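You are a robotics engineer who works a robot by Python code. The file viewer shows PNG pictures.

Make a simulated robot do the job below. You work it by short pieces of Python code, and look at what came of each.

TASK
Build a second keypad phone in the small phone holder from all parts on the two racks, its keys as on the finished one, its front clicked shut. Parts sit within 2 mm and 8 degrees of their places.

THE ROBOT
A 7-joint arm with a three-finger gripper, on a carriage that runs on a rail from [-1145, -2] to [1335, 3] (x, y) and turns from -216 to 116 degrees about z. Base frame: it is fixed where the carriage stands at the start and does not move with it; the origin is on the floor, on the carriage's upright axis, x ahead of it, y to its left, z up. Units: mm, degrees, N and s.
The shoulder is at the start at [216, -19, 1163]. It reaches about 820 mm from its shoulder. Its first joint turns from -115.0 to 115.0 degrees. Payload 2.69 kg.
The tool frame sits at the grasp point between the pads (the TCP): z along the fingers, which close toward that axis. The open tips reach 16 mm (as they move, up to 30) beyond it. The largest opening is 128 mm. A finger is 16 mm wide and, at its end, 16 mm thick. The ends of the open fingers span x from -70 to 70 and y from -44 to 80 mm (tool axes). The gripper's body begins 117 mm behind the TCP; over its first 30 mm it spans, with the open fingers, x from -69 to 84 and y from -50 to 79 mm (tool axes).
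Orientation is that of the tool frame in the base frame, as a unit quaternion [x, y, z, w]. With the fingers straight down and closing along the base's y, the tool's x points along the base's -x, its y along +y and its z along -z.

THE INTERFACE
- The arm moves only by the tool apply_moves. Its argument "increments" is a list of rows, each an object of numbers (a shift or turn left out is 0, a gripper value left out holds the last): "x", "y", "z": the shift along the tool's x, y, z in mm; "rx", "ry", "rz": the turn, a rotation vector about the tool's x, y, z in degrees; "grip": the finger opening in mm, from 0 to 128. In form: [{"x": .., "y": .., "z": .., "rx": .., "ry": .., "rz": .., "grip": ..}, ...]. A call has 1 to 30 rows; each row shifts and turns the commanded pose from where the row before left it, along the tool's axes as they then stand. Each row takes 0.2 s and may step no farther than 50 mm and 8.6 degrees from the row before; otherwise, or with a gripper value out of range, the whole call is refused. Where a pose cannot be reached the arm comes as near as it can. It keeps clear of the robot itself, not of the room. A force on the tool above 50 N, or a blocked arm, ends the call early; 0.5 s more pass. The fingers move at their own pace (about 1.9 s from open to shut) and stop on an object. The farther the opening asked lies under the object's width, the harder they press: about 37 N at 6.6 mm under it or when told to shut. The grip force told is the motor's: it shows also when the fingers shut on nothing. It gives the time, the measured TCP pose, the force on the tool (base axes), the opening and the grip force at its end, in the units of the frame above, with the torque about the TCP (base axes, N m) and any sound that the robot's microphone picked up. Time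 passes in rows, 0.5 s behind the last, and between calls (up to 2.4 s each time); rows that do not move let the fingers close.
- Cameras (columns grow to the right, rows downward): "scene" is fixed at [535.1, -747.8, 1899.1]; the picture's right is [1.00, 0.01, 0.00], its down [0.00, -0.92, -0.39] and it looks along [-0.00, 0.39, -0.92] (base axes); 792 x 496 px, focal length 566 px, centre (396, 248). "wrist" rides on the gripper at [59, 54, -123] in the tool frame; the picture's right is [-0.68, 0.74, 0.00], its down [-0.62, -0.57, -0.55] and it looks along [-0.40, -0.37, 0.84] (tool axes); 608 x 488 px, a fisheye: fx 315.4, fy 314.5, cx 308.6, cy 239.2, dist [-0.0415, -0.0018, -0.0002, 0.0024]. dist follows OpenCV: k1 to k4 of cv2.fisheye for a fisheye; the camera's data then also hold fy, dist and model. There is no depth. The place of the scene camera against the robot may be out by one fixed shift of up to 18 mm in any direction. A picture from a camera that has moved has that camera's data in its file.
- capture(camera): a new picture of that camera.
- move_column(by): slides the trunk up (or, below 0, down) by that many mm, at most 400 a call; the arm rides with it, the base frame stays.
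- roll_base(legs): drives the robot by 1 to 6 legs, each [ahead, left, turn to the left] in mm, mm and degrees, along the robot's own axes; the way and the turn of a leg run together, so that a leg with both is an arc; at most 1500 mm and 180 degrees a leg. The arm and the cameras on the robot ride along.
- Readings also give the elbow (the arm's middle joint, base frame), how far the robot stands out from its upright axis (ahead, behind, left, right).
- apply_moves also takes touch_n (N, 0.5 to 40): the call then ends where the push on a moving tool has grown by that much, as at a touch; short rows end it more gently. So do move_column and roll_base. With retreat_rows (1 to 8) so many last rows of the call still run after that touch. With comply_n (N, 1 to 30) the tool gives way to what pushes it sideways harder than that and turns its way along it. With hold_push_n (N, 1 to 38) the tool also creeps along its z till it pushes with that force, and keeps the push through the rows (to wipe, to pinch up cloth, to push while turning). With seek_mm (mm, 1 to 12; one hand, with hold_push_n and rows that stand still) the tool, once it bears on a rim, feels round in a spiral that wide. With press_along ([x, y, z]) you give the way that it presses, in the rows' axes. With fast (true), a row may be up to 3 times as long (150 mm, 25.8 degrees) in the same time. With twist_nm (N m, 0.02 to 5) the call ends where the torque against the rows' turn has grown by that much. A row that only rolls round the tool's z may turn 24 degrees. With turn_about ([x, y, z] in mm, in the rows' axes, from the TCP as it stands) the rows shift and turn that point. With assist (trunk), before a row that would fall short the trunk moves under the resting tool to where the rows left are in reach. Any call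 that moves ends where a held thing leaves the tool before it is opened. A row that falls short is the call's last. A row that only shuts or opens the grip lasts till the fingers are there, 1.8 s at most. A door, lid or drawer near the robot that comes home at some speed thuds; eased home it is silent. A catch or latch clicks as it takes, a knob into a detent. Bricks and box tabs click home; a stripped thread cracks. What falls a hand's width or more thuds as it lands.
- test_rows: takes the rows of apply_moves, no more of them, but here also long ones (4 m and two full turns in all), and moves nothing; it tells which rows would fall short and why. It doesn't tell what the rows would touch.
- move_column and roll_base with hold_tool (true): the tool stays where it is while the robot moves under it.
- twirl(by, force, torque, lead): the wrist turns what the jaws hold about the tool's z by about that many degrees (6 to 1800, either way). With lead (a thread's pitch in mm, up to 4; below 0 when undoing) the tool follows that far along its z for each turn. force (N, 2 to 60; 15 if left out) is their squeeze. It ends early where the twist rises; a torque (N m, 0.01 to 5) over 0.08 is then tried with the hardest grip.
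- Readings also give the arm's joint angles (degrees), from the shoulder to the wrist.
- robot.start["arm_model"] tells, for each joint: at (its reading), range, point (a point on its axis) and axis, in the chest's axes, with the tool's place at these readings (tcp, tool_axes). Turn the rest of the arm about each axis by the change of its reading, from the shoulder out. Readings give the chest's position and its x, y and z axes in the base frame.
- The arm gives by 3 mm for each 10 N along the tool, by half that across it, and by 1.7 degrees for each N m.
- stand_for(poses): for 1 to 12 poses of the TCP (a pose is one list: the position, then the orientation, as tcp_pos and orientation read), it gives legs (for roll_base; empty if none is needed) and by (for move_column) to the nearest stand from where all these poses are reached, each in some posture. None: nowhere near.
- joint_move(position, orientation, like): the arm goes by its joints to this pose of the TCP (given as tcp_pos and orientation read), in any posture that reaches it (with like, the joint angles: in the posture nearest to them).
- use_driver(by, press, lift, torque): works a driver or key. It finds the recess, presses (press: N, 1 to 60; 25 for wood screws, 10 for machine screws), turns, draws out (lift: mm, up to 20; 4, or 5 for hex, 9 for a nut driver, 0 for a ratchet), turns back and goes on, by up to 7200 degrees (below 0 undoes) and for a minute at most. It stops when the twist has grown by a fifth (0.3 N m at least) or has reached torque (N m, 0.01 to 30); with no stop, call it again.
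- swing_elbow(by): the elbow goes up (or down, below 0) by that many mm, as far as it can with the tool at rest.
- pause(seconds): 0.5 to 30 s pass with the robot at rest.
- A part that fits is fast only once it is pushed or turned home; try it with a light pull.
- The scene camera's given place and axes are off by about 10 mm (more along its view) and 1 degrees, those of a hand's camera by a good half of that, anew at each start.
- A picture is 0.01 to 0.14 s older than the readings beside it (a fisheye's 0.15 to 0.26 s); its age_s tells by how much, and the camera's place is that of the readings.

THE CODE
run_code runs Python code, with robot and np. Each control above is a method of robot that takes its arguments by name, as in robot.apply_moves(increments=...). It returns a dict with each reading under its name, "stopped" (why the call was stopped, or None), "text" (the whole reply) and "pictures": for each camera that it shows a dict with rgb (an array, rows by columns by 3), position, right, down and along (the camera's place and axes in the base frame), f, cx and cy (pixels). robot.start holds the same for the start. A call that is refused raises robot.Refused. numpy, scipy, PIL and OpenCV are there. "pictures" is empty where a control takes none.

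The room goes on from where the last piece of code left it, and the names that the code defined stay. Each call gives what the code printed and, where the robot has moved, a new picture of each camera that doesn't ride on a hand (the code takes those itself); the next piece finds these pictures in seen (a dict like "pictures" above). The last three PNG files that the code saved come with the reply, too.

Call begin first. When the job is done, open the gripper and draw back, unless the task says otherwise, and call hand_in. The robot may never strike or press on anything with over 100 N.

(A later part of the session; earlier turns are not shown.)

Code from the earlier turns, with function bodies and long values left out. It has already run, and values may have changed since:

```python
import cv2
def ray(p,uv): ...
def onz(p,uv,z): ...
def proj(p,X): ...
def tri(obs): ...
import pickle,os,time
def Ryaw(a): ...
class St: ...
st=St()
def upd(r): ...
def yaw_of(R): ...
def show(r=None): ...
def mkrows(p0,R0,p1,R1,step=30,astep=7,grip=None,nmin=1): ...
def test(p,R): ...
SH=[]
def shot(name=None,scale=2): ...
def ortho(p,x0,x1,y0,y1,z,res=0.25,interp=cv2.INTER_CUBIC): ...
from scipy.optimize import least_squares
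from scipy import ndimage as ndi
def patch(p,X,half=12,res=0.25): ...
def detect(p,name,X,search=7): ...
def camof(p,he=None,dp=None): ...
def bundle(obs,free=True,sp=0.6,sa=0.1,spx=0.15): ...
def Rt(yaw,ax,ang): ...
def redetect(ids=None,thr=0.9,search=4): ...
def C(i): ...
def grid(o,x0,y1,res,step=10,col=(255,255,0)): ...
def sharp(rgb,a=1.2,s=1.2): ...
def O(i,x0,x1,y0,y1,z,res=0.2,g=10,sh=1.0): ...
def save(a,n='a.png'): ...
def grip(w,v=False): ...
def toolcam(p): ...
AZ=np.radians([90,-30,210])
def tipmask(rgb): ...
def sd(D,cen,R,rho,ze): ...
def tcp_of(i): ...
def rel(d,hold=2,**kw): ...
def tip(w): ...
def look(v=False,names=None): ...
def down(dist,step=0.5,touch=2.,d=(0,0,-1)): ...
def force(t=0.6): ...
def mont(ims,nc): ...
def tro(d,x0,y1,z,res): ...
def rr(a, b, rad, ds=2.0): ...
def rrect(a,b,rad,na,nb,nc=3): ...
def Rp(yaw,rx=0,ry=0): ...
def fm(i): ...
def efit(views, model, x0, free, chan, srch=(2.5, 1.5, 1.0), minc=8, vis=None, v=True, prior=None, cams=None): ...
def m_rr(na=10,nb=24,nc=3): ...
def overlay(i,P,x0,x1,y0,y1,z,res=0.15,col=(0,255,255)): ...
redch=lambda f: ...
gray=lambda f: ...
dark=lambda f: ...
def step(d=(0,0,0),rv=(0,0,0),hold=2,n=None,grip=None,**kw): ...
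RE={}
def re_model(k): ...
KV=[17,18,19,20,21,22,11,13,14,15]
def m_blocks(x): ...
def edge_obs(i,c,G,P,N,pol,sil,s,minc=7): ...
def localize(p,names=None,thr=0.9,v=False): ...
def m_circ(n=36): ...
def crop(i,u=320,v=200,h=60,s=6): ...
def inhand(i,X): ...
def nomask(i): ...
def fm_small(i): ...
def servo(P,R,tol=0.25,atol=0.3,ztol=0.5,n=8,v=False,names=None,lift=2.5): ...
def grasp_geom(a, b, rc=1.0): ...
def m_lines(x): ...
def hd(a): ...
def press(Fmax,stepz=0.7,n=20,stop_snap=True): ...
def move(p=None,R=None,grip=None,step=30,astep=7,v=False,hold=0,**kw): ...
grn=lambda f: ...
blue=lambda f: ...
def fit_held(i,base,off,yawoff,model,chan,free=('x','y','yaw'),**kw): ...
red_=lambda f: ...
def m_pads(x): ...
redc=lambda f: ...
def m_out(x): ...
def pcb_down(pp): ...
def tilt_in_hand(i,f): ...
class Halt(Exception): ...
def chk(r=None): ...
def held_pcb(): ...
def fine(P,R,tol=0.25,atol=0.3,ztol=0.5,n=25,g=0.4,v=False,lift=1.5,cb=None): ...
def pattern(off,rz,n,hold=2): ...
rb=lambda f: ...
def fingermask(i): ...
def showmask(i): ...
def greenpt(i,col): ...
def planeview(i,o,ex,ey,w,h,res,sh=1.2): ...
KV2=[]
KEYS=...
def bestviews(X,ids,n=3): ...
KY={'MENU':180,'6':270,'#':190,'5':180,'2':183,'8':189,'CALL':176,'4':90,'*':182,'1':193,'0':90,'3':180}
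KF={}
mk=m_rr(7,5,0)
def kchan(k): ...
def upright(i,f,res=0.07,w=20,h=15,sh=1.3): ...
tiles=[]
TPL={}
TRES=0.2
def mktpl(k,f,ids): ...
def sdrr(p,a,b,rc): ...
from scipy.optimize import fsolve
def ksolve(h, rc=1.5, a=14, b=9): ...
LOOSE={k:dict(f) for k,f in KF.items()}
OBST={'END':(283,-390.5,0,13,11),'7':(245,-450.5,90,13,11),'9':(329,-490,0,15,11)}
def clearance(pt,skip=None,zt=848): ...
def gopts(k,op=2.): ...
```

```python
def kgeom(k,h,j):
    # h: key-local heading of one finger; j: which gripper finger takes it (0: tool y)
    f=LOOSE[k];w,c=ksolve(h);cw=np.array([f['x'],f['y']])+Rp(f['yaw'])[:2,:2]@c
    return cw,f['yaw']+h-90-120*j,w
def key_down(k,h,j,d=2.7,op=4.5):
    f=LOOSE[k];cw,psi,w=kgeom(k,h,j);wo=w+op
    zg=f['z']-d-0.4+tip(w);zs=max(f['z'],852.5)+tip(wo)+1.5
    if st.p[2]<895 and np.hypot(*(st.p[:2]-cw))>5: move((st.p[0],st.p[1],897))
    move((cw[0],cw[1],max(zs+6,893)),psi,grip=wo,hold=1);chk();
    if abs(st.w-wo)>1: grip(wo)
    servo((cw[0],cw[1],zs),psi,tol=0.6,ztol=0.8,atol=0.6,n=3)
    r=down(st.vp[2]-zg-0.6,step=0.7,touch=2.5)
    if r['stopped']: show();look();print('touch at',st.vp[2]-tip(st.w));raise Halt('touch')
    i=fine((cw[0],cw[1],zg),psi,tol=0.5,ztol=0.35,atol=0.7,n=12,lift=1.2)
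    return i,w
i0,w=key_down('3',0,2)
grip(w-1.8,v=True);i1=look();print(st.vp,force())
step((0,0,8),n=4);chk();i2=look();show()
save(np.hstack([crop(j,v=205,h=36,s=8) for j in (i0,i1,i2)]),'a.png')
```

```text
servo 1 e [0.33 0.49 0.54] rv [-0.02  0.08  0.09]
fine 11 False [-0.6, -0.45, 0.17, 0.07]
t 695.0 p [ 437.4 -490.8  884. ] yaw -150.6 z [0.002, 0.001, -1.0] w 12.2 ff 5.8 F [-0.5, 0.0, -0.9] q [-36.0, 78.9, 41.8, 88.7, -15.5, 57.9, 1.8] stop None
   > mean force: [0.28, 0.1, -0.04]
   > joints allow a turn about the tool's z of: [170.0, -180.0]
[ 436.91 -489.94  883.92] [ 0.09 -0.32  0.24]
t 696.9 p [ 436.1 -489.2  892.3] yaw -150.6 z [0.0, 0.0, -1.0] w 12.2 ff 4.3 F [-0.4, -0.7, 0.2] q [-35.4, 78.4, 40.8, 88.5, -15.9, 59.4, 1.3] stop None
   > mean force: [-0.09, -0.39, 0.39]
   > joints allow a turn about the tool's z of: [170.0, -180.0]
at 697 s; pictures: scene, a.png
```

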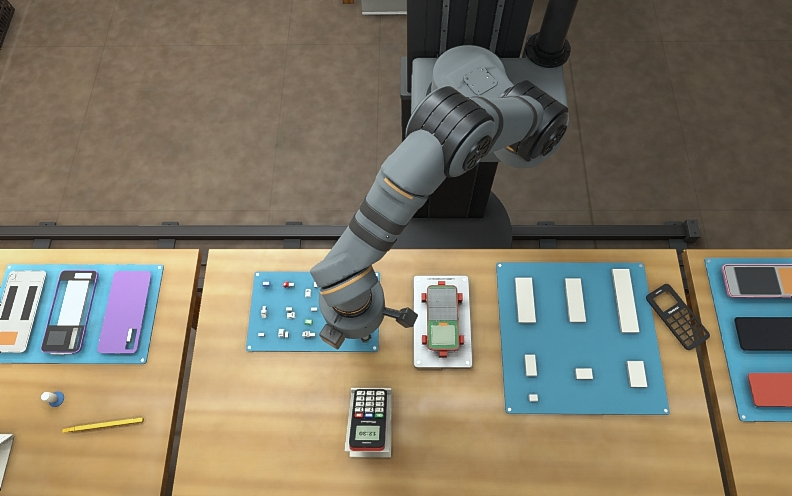

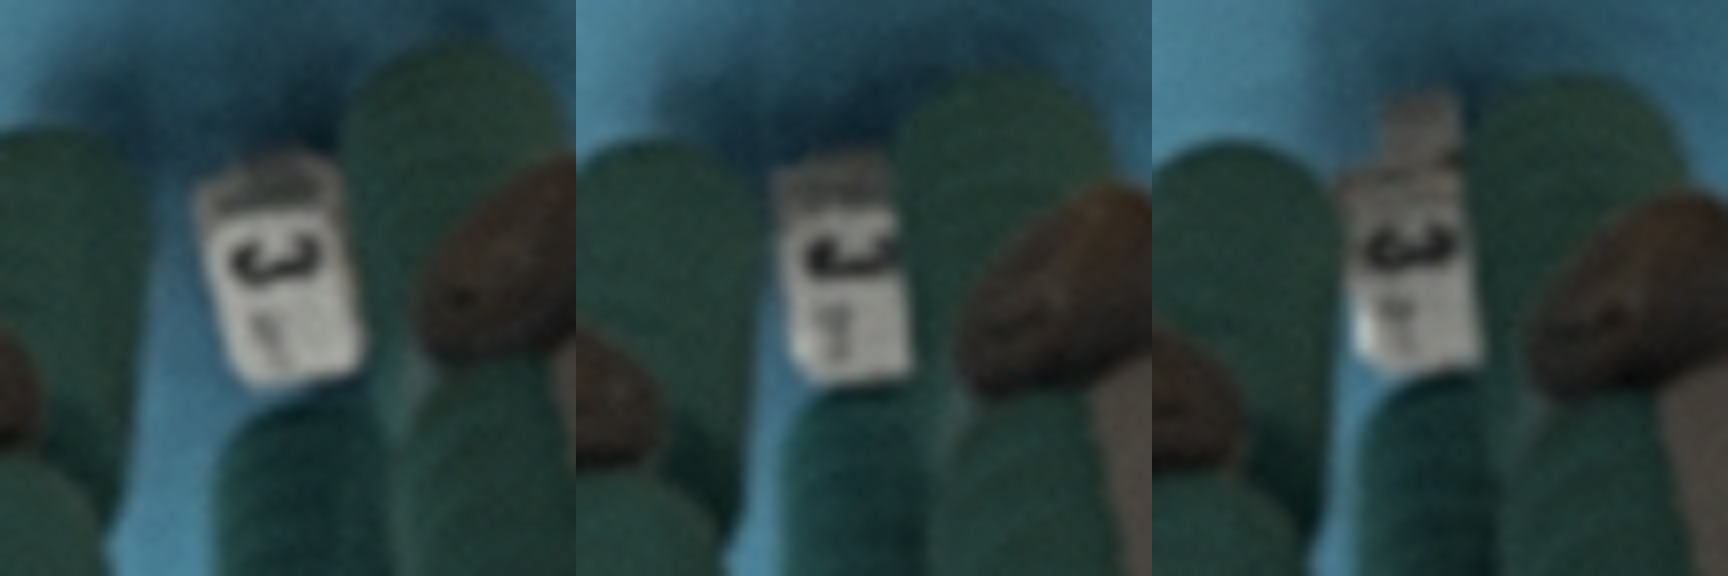

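```python
def tealmask(i,k=None):
    f=cv2.GaussianBlur(SH[i]['rgb'].astype(np.float32),(0,0),0.7);s=f.sum(2)+20
    gr=(f[...,1]-f[...,0])/s;gb=(f[...,1]-f[...,2])/s
    m=(gr>0.06)&(gb>-0.035)
    if k=='CALL': m&=(gb<0.09)
    return (m&(fm(i)>0)).astype(np.uint8)
def cylmask(i,rad=8.0):
    c=toolcam(i);w=SH[i]['w'];m=np.zeros((488*4,608*4),np.uint8);r=w/2+8;zt=tip(w);Z=np.array([0,0,1.])
    th=np.radians(np.arange(0,360,10));circ=np.c_[np.cos(th),np.sin(th),0*th]
    for a in AZ[:2]:
        e=np.array([np.cos(a),np.sin(a),0]);o=np.array([0.3,0.1,0])
        P=np.vstack([o+e*r+circ*rad+Z*(zt-2.5),o+e*r+circ*rad+Z*(zt-45)])
        cv2.fillConvexPoly(m,cv2.convexHull(((proj(c,P)+0.5)*4).astype(np.int32)),1)
    return cv2.resize(m.astype(np.float32),(608,488),interpolation=cv2.INTER_AREA)
def ktrack(i,k,f0,free=('x','y','yaw'),rng=(1.5,16),inset=0.35,v=True,cam=None):
    c=cam or C(i);G=gray(SH[i]['rgb'].astype(np.float32));Gs=ndi.spline_filter(G,3)
    M=cv2.dilate((cylmask(i)>0.05).astype(np.uint8),np.ones((3,3),np.uint8)).astype(np.float32)
    T=gray(TPL[k]);h,w=T.shape
    U,V=np.meshgrid(np.arange(-10,10,TRES),np.arange(7.5,-7.5,-TRES));U=U[:h,:w];V=V[:h,:w]
    sel=sdrr(np.stack([U,V],-1),13.6,8.75,1.5)<-inset
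    sel[1::2]=False;sel[:,1::2]=False
    L=np.c_[U[sel],V[sel],0*U[sel]];t=T[sel]
    def samp(x):
        R=Rp(x['yaw'],x.get('rx',0),x.get('ry',0));uv=proj(c,L@R.T+[x['x'],x['y'],x['z']])
        return ndi.map_coordinates(Gs,[uv[:,1],uv[:,0]],order=3,prefilter=False),ndi.map_coordinates(M,[uv[:,1],uv[:,0]],order=1)<0.3
    def ncc(x):
        g,m=samp(x)
        if m.sum()<80: return -1
        return np.corrcoef(g[m],t[m])[0,1]
    best=(-2,None)
    for dy in np.arange(-rng[1],rng[1]+.1,4):
        for ax in np.arange(-rng[0],rng[0]+.01,0.5):
            for ay in np.arange(-rng[0],rng[0]+.01,0.5):
                x=dict(f0,x=f0['x']+ax,y=f0['y']+ay,yaw=f0['yaw']+dy);s=ncc(x)
                if s>best[0]: best=(s,x)
    x=best[1]
    for it in range(2):
        _,m=samp(x)
        def res(y):
            xx=dict(x);xx.update(zip(free,y));g=samp(xx)[0][m]
            A=np.c_[t[m],np.ones(m.sum()),L[m,0]*t[m]/10,L[m,1]*t[m]/10];co=np.linalg.lstsq(A,g,rcond=None)[0]
            return (g-A@co)/max(abs(co[0]),0.1)
        y0=np.array([x[q] for q in free]);s_=least_squares(lambda y:res(y+y0-10),np.full(len(free),10.),diff_step=0.003,loss='soft_l1',f_scale=6)
        x.update(zip(free,s_.x+y0-10))
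    x['ncc']=ncc(x);x['npx']=int(m.sum())
    P,R=tcp_of(i);x['o']=R.T@(np.array([x['x'],x['y'],x['z']])-P);x['yo']=(x['yaw']-yaw_of(R)+180)%360-180
    if v: print(k,i,'xyz',np.array([x['x'],x['y'],x['z']]),'yaw %.1f ncc %.3f n %d'%(x['yaw'],x['ncc'],x['npx']),'hand',x['o'],'yo %.1f'%x['yo'])
    return x
def kheld(i,k,o,yo,**kw):
    P,R=tcp_of(i);X=P+R@np.array(o)
    return ktrack(i,k,dict(x=X[0],y=X[1],z=X[2],yaw=yaw_of(R)+yo),**kw)
def kview(i,f,res=0.05,w=24,h=20):
    o=upright(i,f,res,w,h,0.8).copy();P,_=rrect(13.6,8.75,1.5,12,8,2)
    for q in P: cv2.circle(o,(int((q[0]+w/2)/res),int((h/2-q[1])/res)),1,(255,0,0),-1)
    return o
t0=time.time()
f0=ktrack(i0,'3',LOOSE['3']);f1=ktrack(i1,'3',LOOSE['3']);f2=kheld(i2,'3',f1['o'],f1['yo']);print(time.time()-t0)
i3=look();f3=kheld(i3,'3',f1['o'],f1['yo'])
save(np.hstack([kview(*a) for a in((i0,f0),(i1,f1),(i2,f2),(i3,f3))]),'a.png')
```

```text
3 352 xyz [ 436.88 -490.6   858.5 ] yaw 179.6 ncc 0.942 n 615 hand [-0.42  0.56 25.31] yo -29.7
3 353 xyz [ 437.08 -490.39  858.5 ] yaw 172.9 ncc 0.899 n 455 hand [-0.1   0.47 25.42] yo -36.4
3 354 xyz [ 436.89 -489.52  866.39] yaw -181.9 ncc 0.832 n 507 hand [ 1.17  0.34 25.42] yo -31.3
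0.7715368270874023
3 355 xyz [ 436.91 -489.54  866.41] yaw -182.1 ncc 0.831 n 508 hand [ 1.17  0.34 25.42] yo -31.5
at 697 s; pictures: a.png
```

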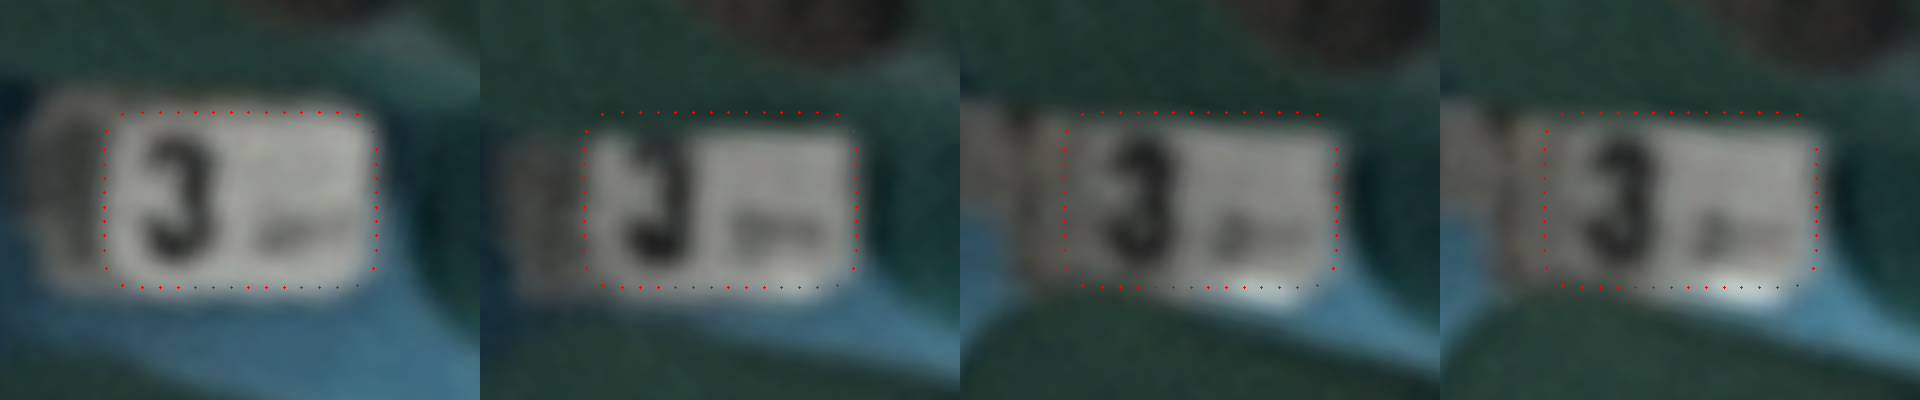

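```python
def wire(i,f,s=16,h=22,H=6.05,u=318,v=205):
    c=C(i);im=SH[i]['rgb'].astype(np.float32);im=np.clip(im*1.5,0,255).astype(np.uint8)
    im=cv2.resize(sharp(im,1.0)[v-h:v+h,u-h:u+h],None,fx=s,fy=s,interpolation=cv2.INTER_CUBIC)
    if f is not None:
        R=Rp(f['yaw'],f.get('rx',0),f.get('ry',0));o=np.array([f['x'],f['y'],f['z']])
        for (a,b,z,col) in((13.6,8.75,0,(255,0,0)),(14.8,10.2,-H,(255,255,0))):
            P,_=rrect(a,b,1. if z==0 else .3,14,9,2);uv=(proj(c,(P+[0,0,z])@R.T+o)-[u-h,v-h]+0.5)*s
            for q in uv: cv2.circle(im,(int(q[0]),int(q[1])),2,col,-1)
    return im
L=[]
for ry in (-15,):
    P,R=tcp_of(i3);X=P+R@f1['o']
    L.append(ktrack(i3,'3',dict(x=X[0],y=X[1],z=X[2],yaw=yaw_of(R)+f1['yo'],ry=ry,rx=0)))
save(mont([wire(i0,f0),wire(i1,f1),wire(i3,f3),wire(i3,L[0]),wire(i1,None),wire(i3,None)],3)[::1],'b.png')
```

```text
3 355 xyz [ 436.86 -489.48  866.41] yaw -182.7 ncc 0.786 n 513 hand [ 1.15  0.26 25.42] yo -32.1
at 697 s; pictures: none, as the robot has not moved
```

View /workdir/runs/start0/b.png

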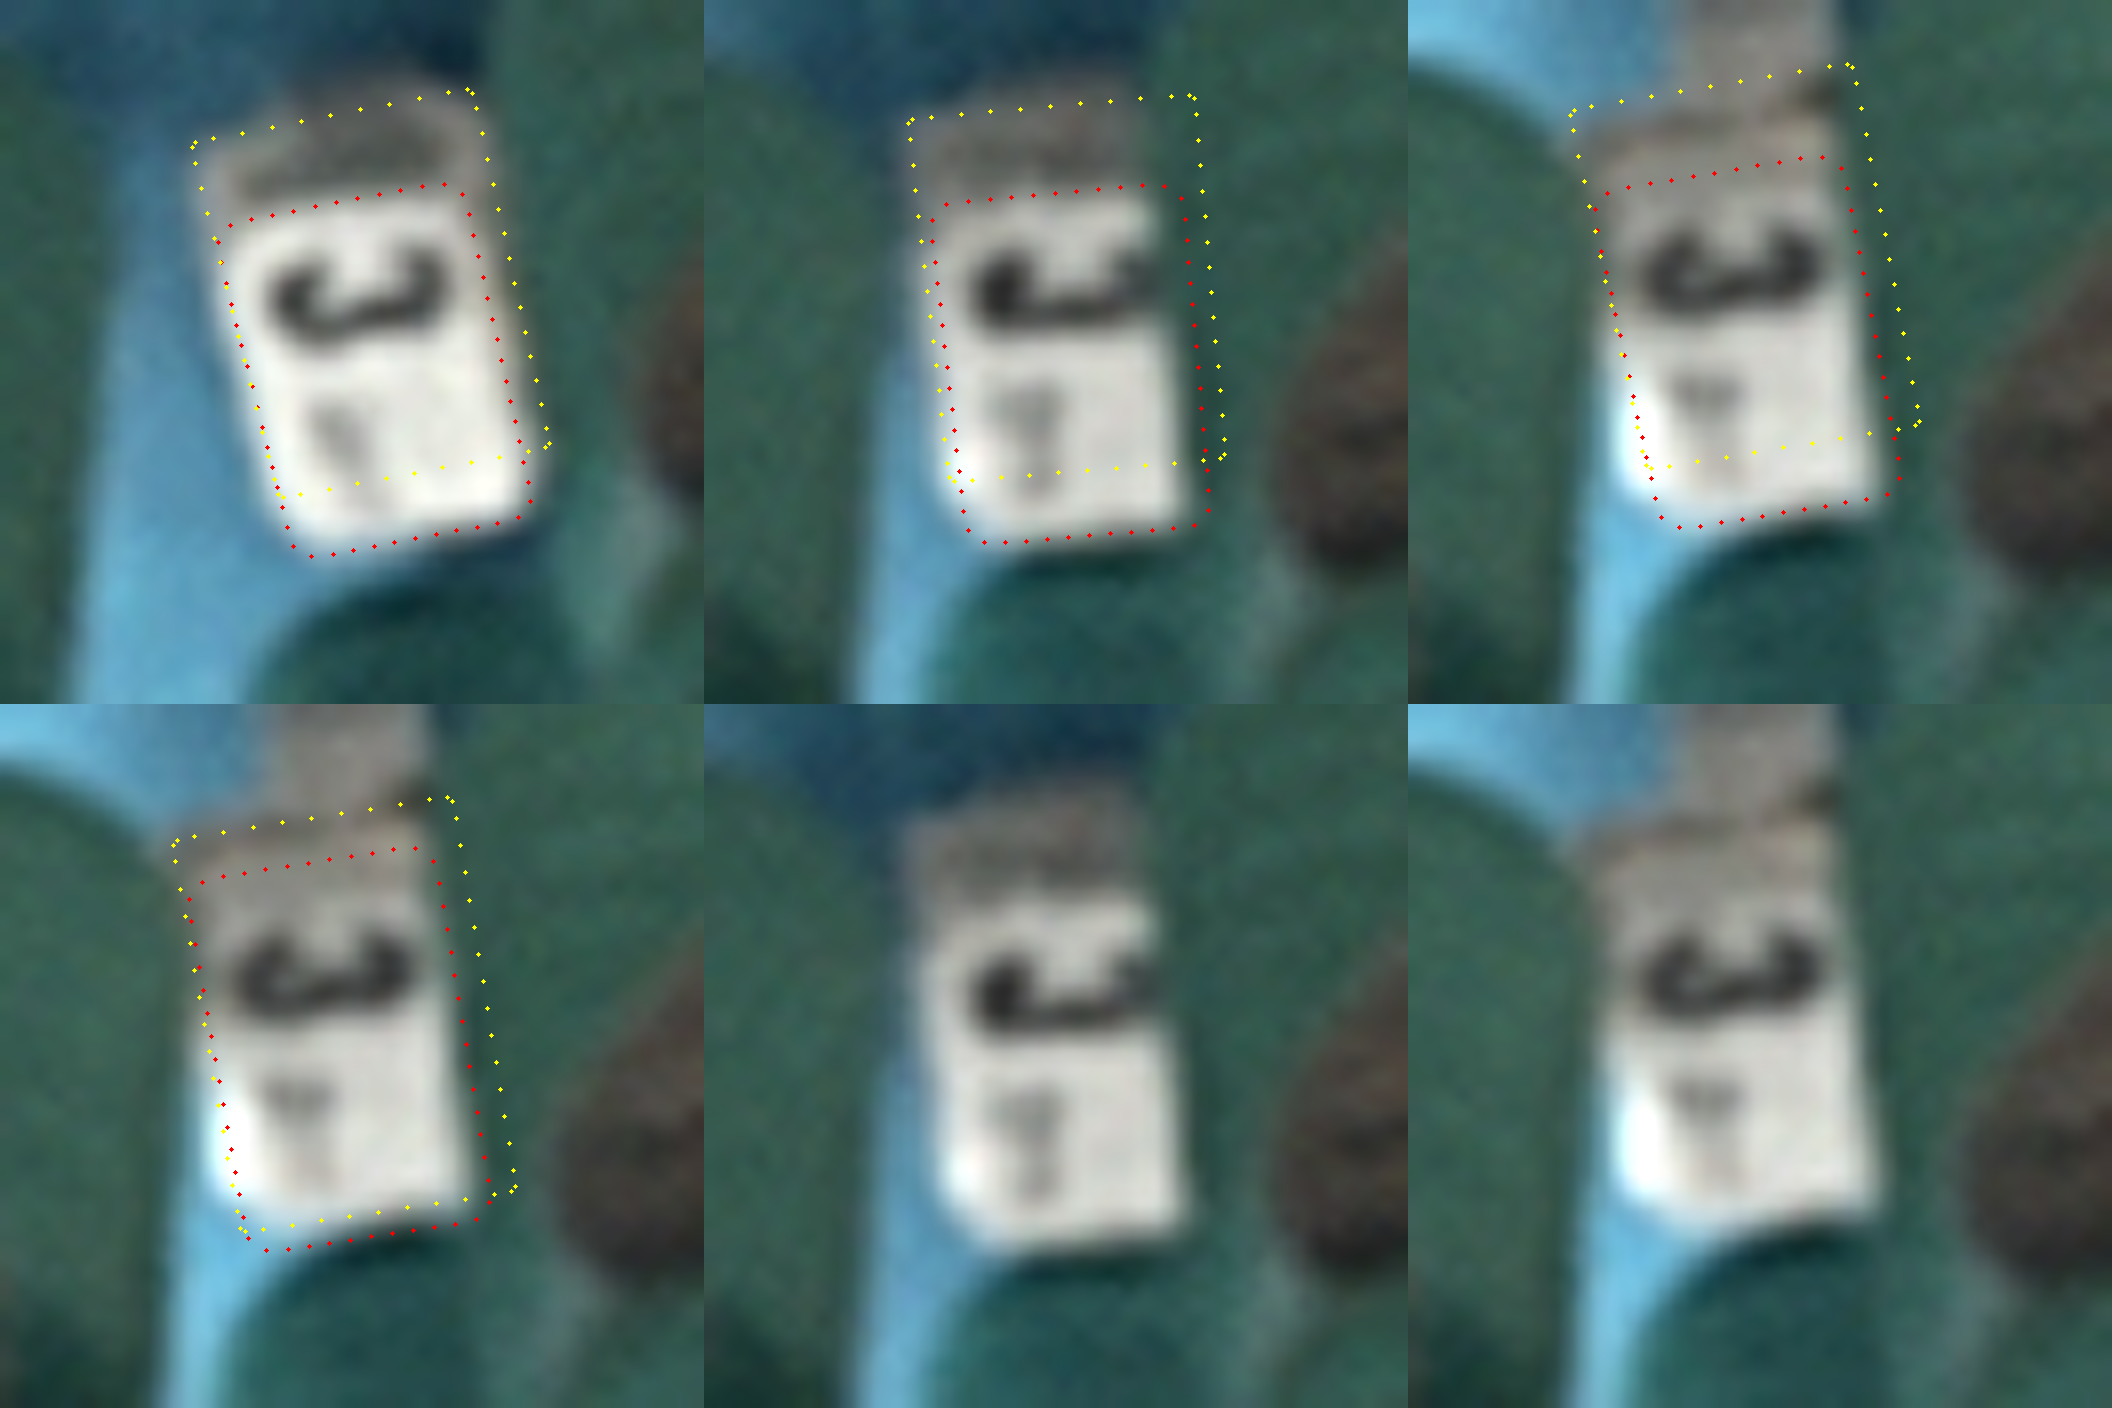

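```python
force(2);i=look();ims=[wire(i,None,s=10)]
move((497,-480,st.p[2]),step=12,hold=1);chk()
move((497,-480,877),step=5,hold=2);chk();i=look();ims.append(wire(i,None,s=10))
r=down(8,step=0.4,touch=2);show();force();i=look();ims.append(wire(i,None,s=10));print(st.vp,st.vp[2]-846.35)
f=kheld(i,'3',(1,0.3,st.vp[2]-846.35),-31)
grip(18);force();i=look();ims.append(wire(i,None,s=10))
f=kheld(i,'3',(1,0.3,st.vp[2]-846.35),-31)
save(np.hstack(ims),'a.png')
```

```text
t 705.7 p [ 495.7 -480.4  872.4] yaw -150.6 z [0.002, 0.001, -1.0] w 12.2 ff 4.2 F [-0.1, -0.2, 0.5] q [-44.5, 82.6, 39.4, 97.2, -13.3, 50.6, 8.9] stop stopped in row 18: the force on the tool changed by as much as was asked; the commanded pose now lies on the row's line, as far along as the tool got
   > joints allow a turn about the tool's z of: [160.0, -190.0]
   > stopped in row 18: the force on the tool changed by as much as was asked; the commanded pose now lies on the row's line, as far along as the tool got
[ 495.71 -480.43  871.23] 24.877975231249934
3 358 xyz [ 497.16 -480.13  846.35] yaw -182.8 ncc 0.829 n 511 hand [ 1.38  0.45 24.88] yo -32.2
3 359 xyz [ 497.11 -480.19  846.35] yaw -182.3 ncc 0.912 n 650 hand [ 1.78 -0.43 24.91] yo -31.7
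at 707 s; pictures: scene, a.png
```

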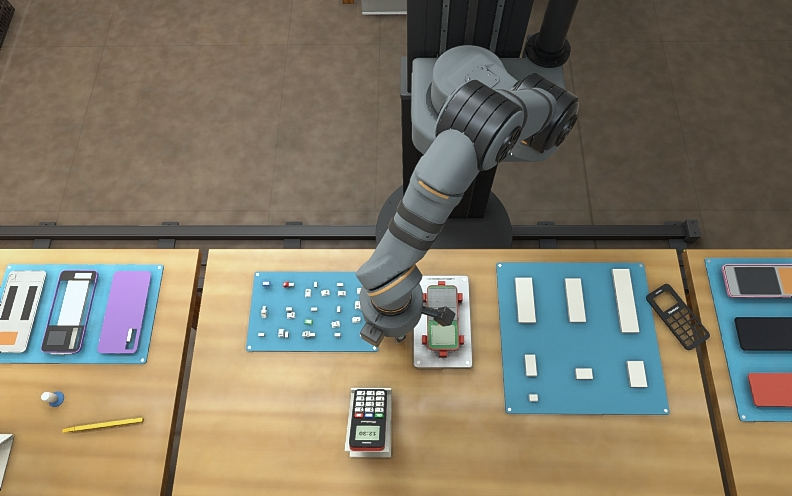

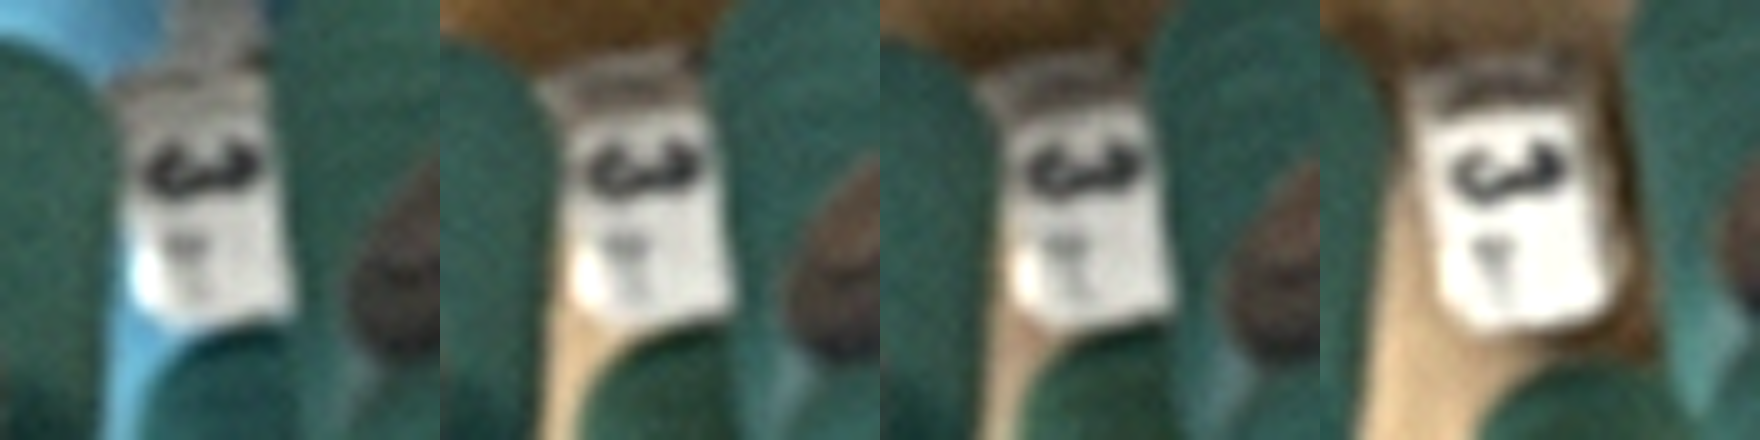

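```python
AX=np.array([0.4,0.1,0])
def kgeom(k,h,j):
    f=LOOSE[k];w,c=ksolve(h);psi=f['yaw']+h-90-120*j
    cw=np.array([f['x'],f['y']])+Rp(f['yaw'])[:2,:2]@c-(Ryaw(psi)@AX)[:2]
    return cw,psi,w
LAY=[['CALL','MENU','END'],['1','2','3'],['4','5','6'],['7','8','9'],['*','0','#']]
SLOT={k:np.array([585.87,-436.27,0])+Rp(0.12)@np.array([17.*(1-c),12.5*(r-2),0]) for r,row in enumerate(LAY) for c,k in enumerate(row)}
KYAW=180.12;KTOP=879.9
def key_grab(k,h,j,d=2.7,op=4.5,sq=1.9):
    i0,w=key_down(k,h,j,d,op)
    f0=ktrack(i0,k,LOOSE[k],rng=(1,4))
    grip(w-sq);force(0.6);i1=look();print('w',st.w,'ff',st.r['finger_force'])
    f1=ktrack(i1,k,f0)
    step((0,0,9),n=4);chk();i2=look();f2=kheld(i2,k,f1['o'],f1['yo'],rng=(1,8))
    st.kims=[wire(i0,f0,s=8),wire(i1,f1,s=8),wire(i2,f2,s=8)]
    if st.r['finger_force']<2 or f2['ncc']<0.6: raise Halt('grip?')
    return f2
def key_over(k,f,tipz=880.4):
    o,yo=f['o'],f['yo'];psi=KYAW-yo
    def tgt(): 
        T=SLOT[k]-Ryaw(psi)@o;T[2]=tipz-0.4+tip(st.w);return T
    T=tgt()
    move((st.p[0],st.p[1],T[2]+12),step=10);chk()
    move(T+[0,0,12],psi,step=20,astep=6,hold=1);chk()
    i=servo(T+[0,0,4.5],psi,tol=0.7,ztol=1,atol=0.8,n=3)
    f=kheld(i,k,o,yo,rng=(0.5,4));st.kims.append(wire(i,f,s=8))
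    if np.linalg.norm(f['o']-o)>0.6 or abs(f['yo']-yo)>4: raise Halt('key moved in the hand')
    o=(o+f['o'])/2;yo=(yo+f['yo'])/2;psi=KYAW-yo;T=tgt()
    i=fine(T,psi,tol=0.22,ztol=0.45,atol=0.6,n=40)
    if not st.ok: raise Halt('not centred')
    f=kheld(i,k,o,yo,rng=(0.5,4));st.kims.append(wire(i,f,s=8));print('err',np.array([f['x'],f['y']])-SLOT[k][:2],(f['yaw']-KYAW+180)%360-180)
    return f
def key_release(k):
    grip(st.w+4.2);force(0.5);step((0,0,8),n=3);chk();grip(30);force(0.5);i=look()
    f=ktrack(i,k,dict(x=SLOT[k][0],y=SLOT[k][1],z=KTOP,yaw=KYAW),rng=(1.5,8));print('landed err',np.array([f['x'],f['y']])-SLOT[k][:2],(f['yaw']-KYAW+180)%360-180)
    st.kims.append(wire(i,f,s=8,u=int(proj(C(i),SLOT[k]+[0,0,KTOP])[0,0]),v=int(proj(C(i),SLOT[k]+[0,0,KTOP])[0,1])))
    LOOSE.pop(k,None)
    return i,f
LOOSE['3']=dict(x=f['x'],y=f['y'],z=846.2,yaw=f['yaw']%360)
step((0,0,8),n=2)
f=key_grab('3',0,2)
f=key_over('3',f)
i,f=key_release('3')
save(mont(st.kims,3),'a.png')
```

```text
servo 2 e [ 0.22 -0.78 -0.4 ] rv [ 0.06  0.06 -0.03]
fine 11 True [-0.41, 0.21, 0.25, -0.03]
3 374 xyz [ 497.   -480.23  846.2 ] yaw 176.9 ncc 0.929 n 650 hand [ 0.56  0.03 25.24] yo -30.8
w 12.4 ff 3.8
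3 375 xyz [ 497.59 -480.18  846.2 ] yaw 177.9 ncc 0.863 n 515 hand [ 1.09  0.31 25.12] yo -29.8
3 376 xyz [ 496.97 -480.42  855.22] yaw -181.7 ncc 0.871 n 512 hand [ 1.06  0.35 25.12] yo -29.5
servo 2 e [ 0.75  0.1  -0.01] rv [-0.27  0.51  0.07]
3 379 xyz [ 568.36 -448.86  887.95] yaw -179.1 ncc 0.852 n 508 hand [ 1.01  0.4  25.12] yo -28.6
fine 3 True [-0.18, -0.08, -0.03, -0.38]
3 383 xyz [ 569.01 -448.75  883.46] yaw -180.1 ncc 0.864 n 515 hand [ 1.07  0.32 25.12] yo -29.7
err [0.11 0.06] -0.2594759171051919
3 384 xyz [ 569.56 -448.78  879.9 ] yaw 180.7 ncc 0.886 n 650 hand [ 1.62  0.11 37.08] yo -28.9
landed err [0.67 0.03] 0.5453553977807246
at 738 s; pictures: scene, a.png
```

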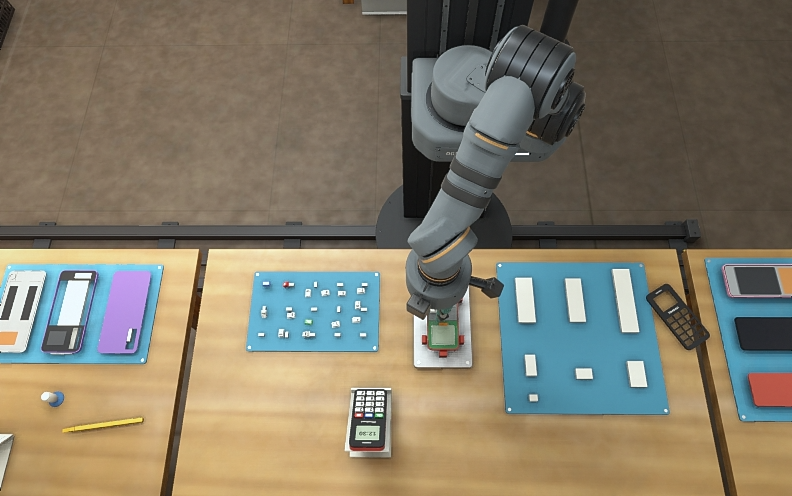

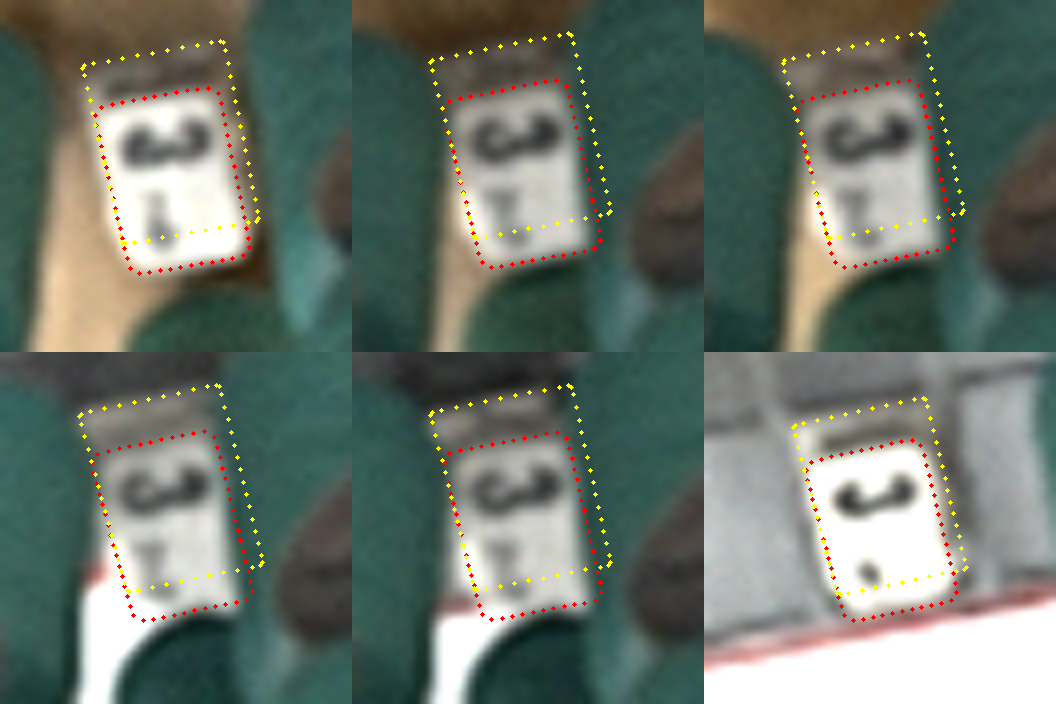

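```python
def key_press(k,zexp=None):
    grip(4)
    P=SLOT[k]-st.vR@AX
    servo((P[0],P[1],KTOP+tip(4)+2.2),yaw_of(st.vR),tol=1,ztol=0.8,atol=3,n=3)
    r=down(6,step=0.35,touch=3.5);sn='snap' in r['text'];i=look();print('press: snap',sn,'tipz %.2f'%(st.vp[2]-tip(st.w)),r['stopped'] is not None)
    if not sn: sn=press(7);i=look();print('   then',sn,'tipz %.2f'%(st.vp[2]-tip(st.w)))
    step((0,0,11),n=3)
    return sn
sn=key_press('3')
grip(60);force(0.5);a=look()
move((575,-445,912),-60,hold=3);b=look()
move((575,-445,912),-250,hold=3);c=look()
f=efit([a,b,c],mk,dict(x=SLOT['3'][0],y=SLOT['3'][1],z=879.2,yaw=180,a=13.6,b=8.75,r=1.5),['x','y','z','yaw'],gray,srch=(1.2,0.8,0.6),minc=5,vis=lambda d:np.abs(d)>0.12)
print(SLOT['3'])
for j in (a,b,c): ktrack(j,'3',f)
save(np.hstack([O(j,555,600,-470,-425,f['z'],0.08,g=5) for j in (a,b,c)]),'a.png')
```

```text
servo 1 e [ 0.59 -0.69  0.21] rv [ 0.28 -0.03  0.02]
press: snap False tipz 880.20 True
  press 0 [ 0.   -0.1   2.08] 907.2 [] 
  press 1 [ 0.19 -0.27  2.45] 907.2 [] 
  press 2 [0.25 1.71 5.1 ] 907.1 [] 
  press 3 [0.13 1.63 5.28] 907.1 [] 
  press 4 [0.45 1.77 8.14] 906.9 [] 
   then False tipz 879.79
{'x': 569.89, 'y': -448.73, 'z': 880.78, 'yaw': 180.86, 'a': 13.6, 'b': 8.75, 'r': 1.5, '_n': 42.0, '_mad': 0.1}
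[ 568.9  -448.81    0.  ]
3 389 xyz [ 569.88 -448.76  880.78] yaw 179.0 ncc 0.865 n 650 hand [ 1.5   1.27 29.33] yo -30.5
3 390 xyz [ 569.71 -448.73  880.78] yaw 175.7 ncc 0.932 n 650 hand [-1.26 -6.57 30.78] yo -124.3
3 391 xyz [ 569.91 -448.68  880.78] yaw 180.5 ncc 0.955 n 650 hand [ 3.52  5.57 30.77] yo 70.6
at 758 s; pictures: scene, a.png
```

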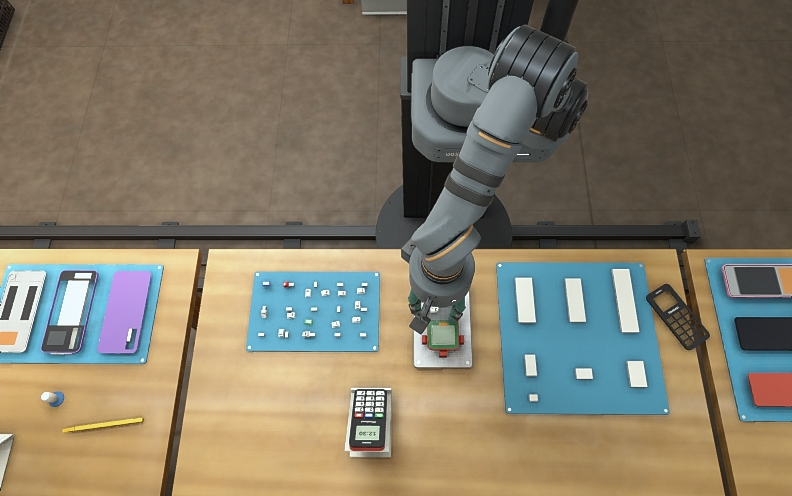

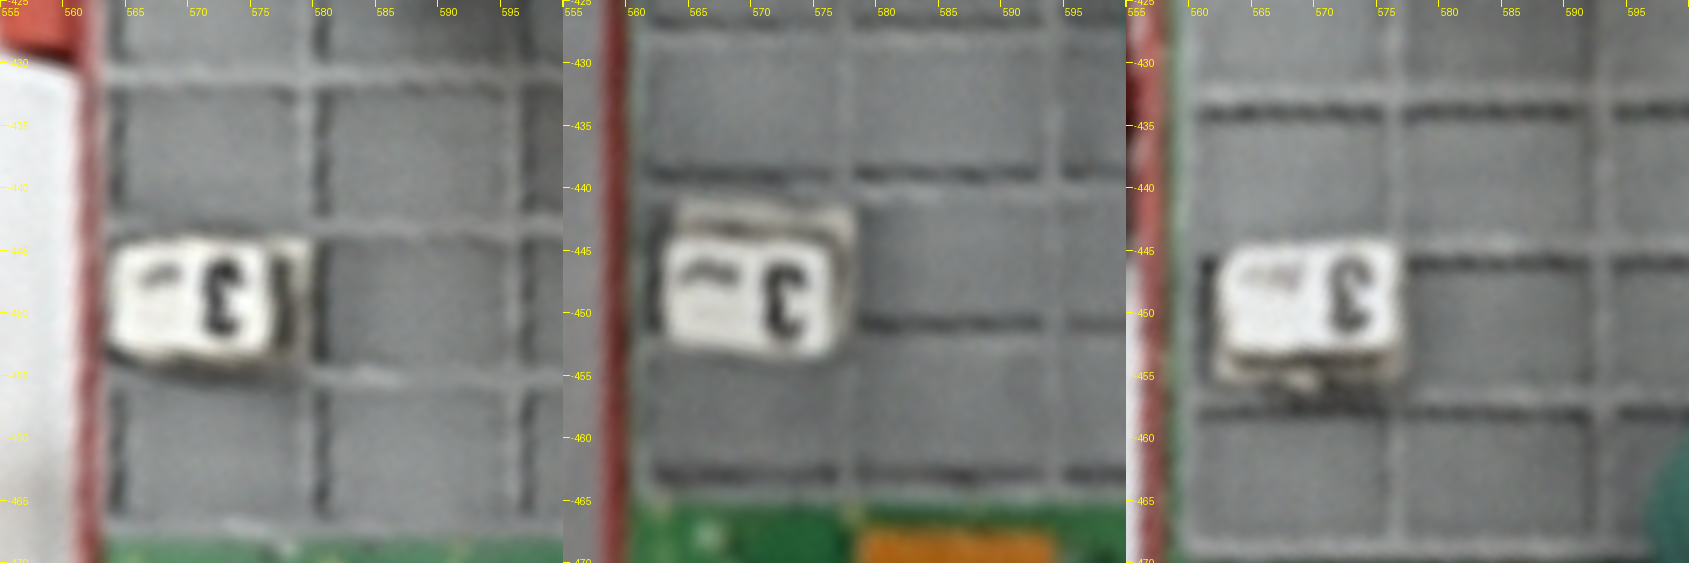

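```python
def key_nudge(k,d,at=None,F=2.5):
    grip(4)
    P=(SLOT[k] if at is None else np.array([at[0],at[1],0]))-st.R@AX
    servo((P[0],P[1],KTOP+tip(4)+3.2),yaw_of(st.R),tol=1,ztol=0.8,atol=3,n=3)
    r=down(6,step=0.35,touch=2.);sn='snap' in r['text']
    if not sn:
        look();p0=st.vp.copy()
        n=max(4,int(np.linalg.norm(d)/0.3));t=st.R.T@np.array([d[0],d[1],0])/n
        r=upd(robot.apply_moves(increments=[{}]*2+[dict(x=t[0],y=t[1])]*n+[{}]*3,hold_push_n=F));sn='snap' in r['text'];show()
        look();print('moved',st.vp-p0,'tipz %.2f'%(st.vp[2]-tip(st.w)))
    if not sn: sn=press(6)
    step((0,0,11),n=3)
    return sn
move((569,-449,914),-150,hold=1)
sn=key_nudge('3',(-2.6,0),at=(570,-448.8));print(sn)
grip(60);force(0.5);a=look()
move((575,-445,912),-60,hold=3);b=look()
f=efit([a,b],mk,dict(x=SLOT['3'][0],y=SLOT['3'][1],z=879.9,yaw=180,a=13.6,b=8.75,r=1.5),['x','y','z','yaw'],gray,srch=(1.2,0.8,0.6),minc=5,vis=lambda d:np.abs(d)>0.12)
for j in (a,b): ktrack(j,'3',f)
save(np.hstack([O(j,555,600,-470,-425,f['z'],0.08,g=5) for j in (a,b)]),'a.png')
```

```text
servo 1 e [0.63 0.31 0.62] rv [-0.26  0.04 -0.08]
t 769.0 p [ 567.8 -450.1  907.9] yaw -149.8 z [0.005, 0.003, -1.0] w 2.3 ff 34.2 F [0.5, 0.1, 3.2] q [-48.9, 81.2, 26.4, 111.3, -12.8, 49.7, 13.8] stop None
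   > mean force: [1.23, -0.23, 2.79]
   > joints allow a turn about the tool's z of: [160.0, -190.0]
moved [-3.3   0.47 -0.4 ] tipz 879.90
  press 0 [ 1.27 -0.24  2.73] 907.9 [] 
  press 1 [ 1.   -0.41  5.51] 907.7 [] 
  press 2 [ 0.49 -0.07  4.73] 907.7 [] 
  press 3 [0.6  0.11 8.03] 907.6 [] 
False
{'x': 566.64, 'y': -451.92, 'z': 874.17, 'yaw': 177.45, 'a': 13.6, 'b': 8.75, 'r': 1.5, '_n': 24.0, '_mad': 0.08}
3 396 xyz [ 566.64 -448.16  874.17] yaw 180.5 ncc 0.953 n 650 hand [ 1.7   0.45 36.26] yo -29.7
3 397 xyz [ 568.91 -452.21  874.17] yaw 176.9 ncc 0.968 n 650 hand [-2.79 -9.39 39.06] yo -123.3
at 778 s; pictures: scene, a.png
```

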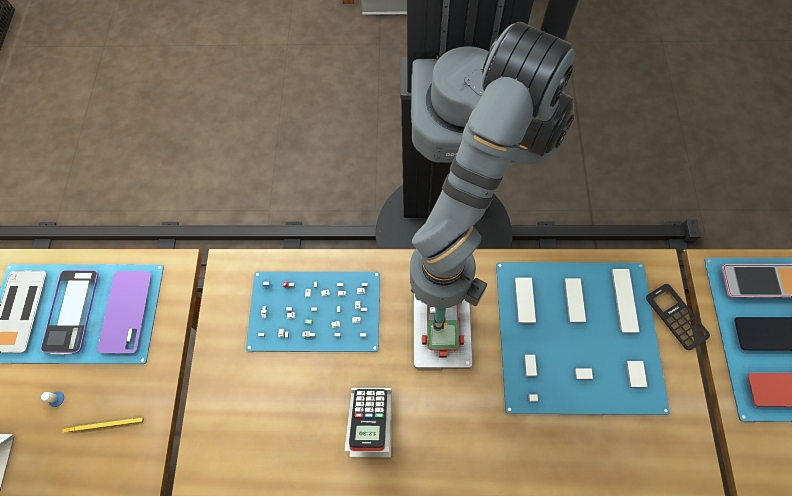

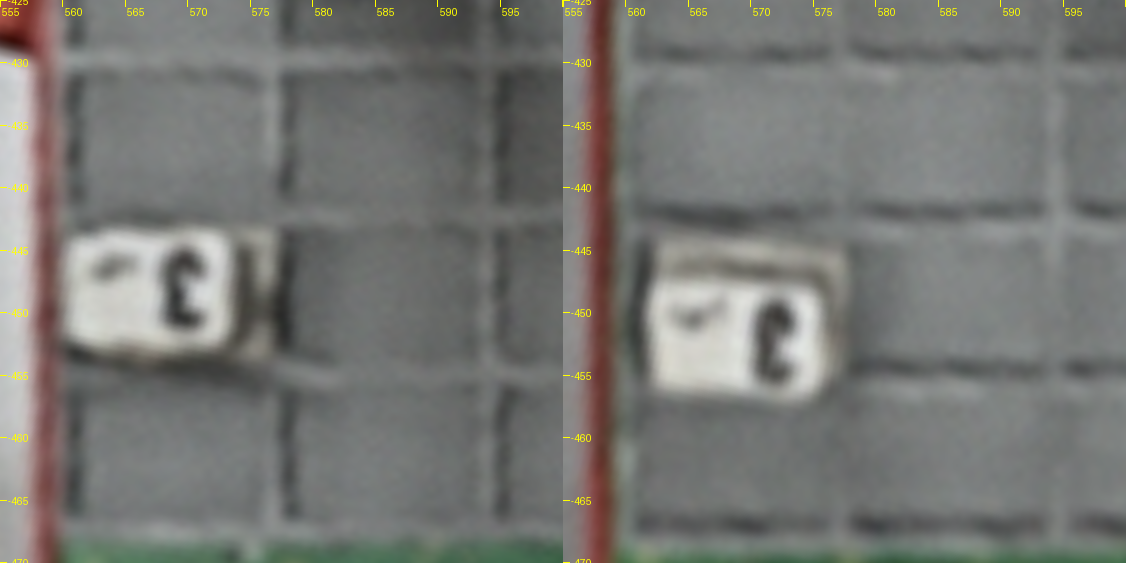

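```python
def kmulti(ids,k,f0,free=('x','y','z','yaw','rx','ry'),inset=-0.25,v=True):
    T=gray(TPL[k]);h,w=T.shape
    U,V=np.meshgrid(np.arange(-10,10,TRES),np.arange(7.5,-7.5,-TRES));U=U[:h,:w];V=V[:h,:w]
    sel=sdrr(np.stack([U,V],-1),13.6,8.75,1.5)<-inset
    sel[1::2]=False;sel[:,1::2]=False
    L=np.c_[U[sel],V[sel],0*U[sel]];t=T[sel]
    D=[(C(i),ndi.spline_filter(gray(SH[i]['rgb'].astype(np.float32)),3),cv2.dilate((cylmask(i)>0.05).astype(np.uint8),np.ones((3,3),np.uint8)).astype(np.float32)) for i in ids]
    x=dict(dict(rx=0,ry=0),**f0)
    def samp(x,d):
        R=Rp(x['yaw'],x['rx'],x['ry']);uv=proj(d[0],L@R.T+[x['x'],x['y'],x['z']])
        return ndi.map_coordinates(d[1],[uv[:,1],uv[:,0]],order=3,prefilter=False),ndi.map_coordinates(d[2],[uv[:,1],uv[:,0]],order=1)<0.3
    for it in range(2):
        M=[samp(x,d)[1] for d in D]
        def res(y):
            xx=dict(x);xx.update(zip(free,y));r=[]
            for d,m in zip(D,M):
                g=samp(xx,d)[0][m];A=np.c_[t[m],np.ones(m.sum()),L[m,0]*t[m]/10,L[m,1]*t[m]/10];co=np.linalg.lstsq(A,g,rcond=None)[0]
                r.append((g-A@co)/max(abs(co[0]),0.1))
            return np.concatenate(r)
        y0=np.array([x[q] for q in free],float);s_=least_squares(lambda y:res(y+y0-10),np.full(len(free),10.),diff_step=0.003,loss='soft_l1',f_scale=6)
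        x.update(zip(free,s_.x+y0-10))
    x['ncc']=np.mean([np.corrcoef(samp(x,d)[0][m],t[m])[0,1] for d,m in zip(D,M)])
    if v: print(k,{q:round(float(x[q]),2) for q in('x','y','z','yaw','rx','ry','ncc')})
    return x
move((575,-445,912),20,hold=3);c=look()
move((575,-445,912),-250,hold=3);d=look()
f0=dict(x=569.9,y=-448.7,z=880.7,yaw=180)
kmulti([389,390,391],'3',f0,inset=0.3);f=kmulti([a,b,c,d],'3',f0,inset=0.3)
kmulti(bestviews(np.array([437,-490.3,858.5]),KV2,4),'3',dict(x=437,y=-490.3,z=858.5,yaw=180),inset=0.3)
def wire2(i,f,s=10,h=22):
    u=proj(C(i),[f['x'],f['y'],f['z']])[0];return wire(i,f,s=s,h=h,u=int(u[0]),v=int(u[1]))
def wire(i,f,s=16,h=22,H=6.05,u=318,v=205):
    c=C(i);im=SH[i]['rgb'][v-h:v+h,u-h:u+h].astype(np.float32);im=np.clip(im*235/np.percentile(im.max(2),97),0,255).astype(np.uint8)
    im=cv2.resize(sharp(im,1.0),None,fx=s,fy=s,interpolation=cv2.INTER_CUBIC)
    if f is not None:
        R=Rp(f['yaw'],f.get('rx',0),f.get('ry',0));o=np.array([f['x'],f['y'],f['z']])
        for (a,b,z,col) in((13.6,8.75,0,(255,0,0)),(14.8,10.2,-H,(255,255,0))):
            P,_=rrect(a,b,1. if z==0 else .3,14,9,2);uv=(proj(c,(P+[0,0,z])@R.T+o)-[u-h,v-h]+0.5)*s
            for q in uv: cv2.circle(im,(int(q[0]),int(q[1])),1,col,-1)
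    return im
save(mont([wire2(j,f) for j in (a,b,c,d)]+[O(j,555,583.16,-463,-434.84,875.3,0.064,g=5)[:440,:440] for j in (a,b,c,d)],4),'a.png')
```

```text
3 {'x': 569.88, 'y': -448.74, 'z': 880.6, 'yaw': 178.61, 'rx': 2.34, 'ry': 9.81, 'ncc': 0.95}
3 {'x': 569.69, 'y': -448.66, 'z': 880.72, 'yaw': 178.97, 'rx': 0.56, 'ry': 8.33, 'ncc': 0.97}
3 {'x': 437.0, 'y': -490.37, 'z': 858.77, 'yaw': 179.75, 'rx': -0.98, 'ry': -0.06, 'ncc': 0.99}
at 790 s; pictures: scene, a.png
```

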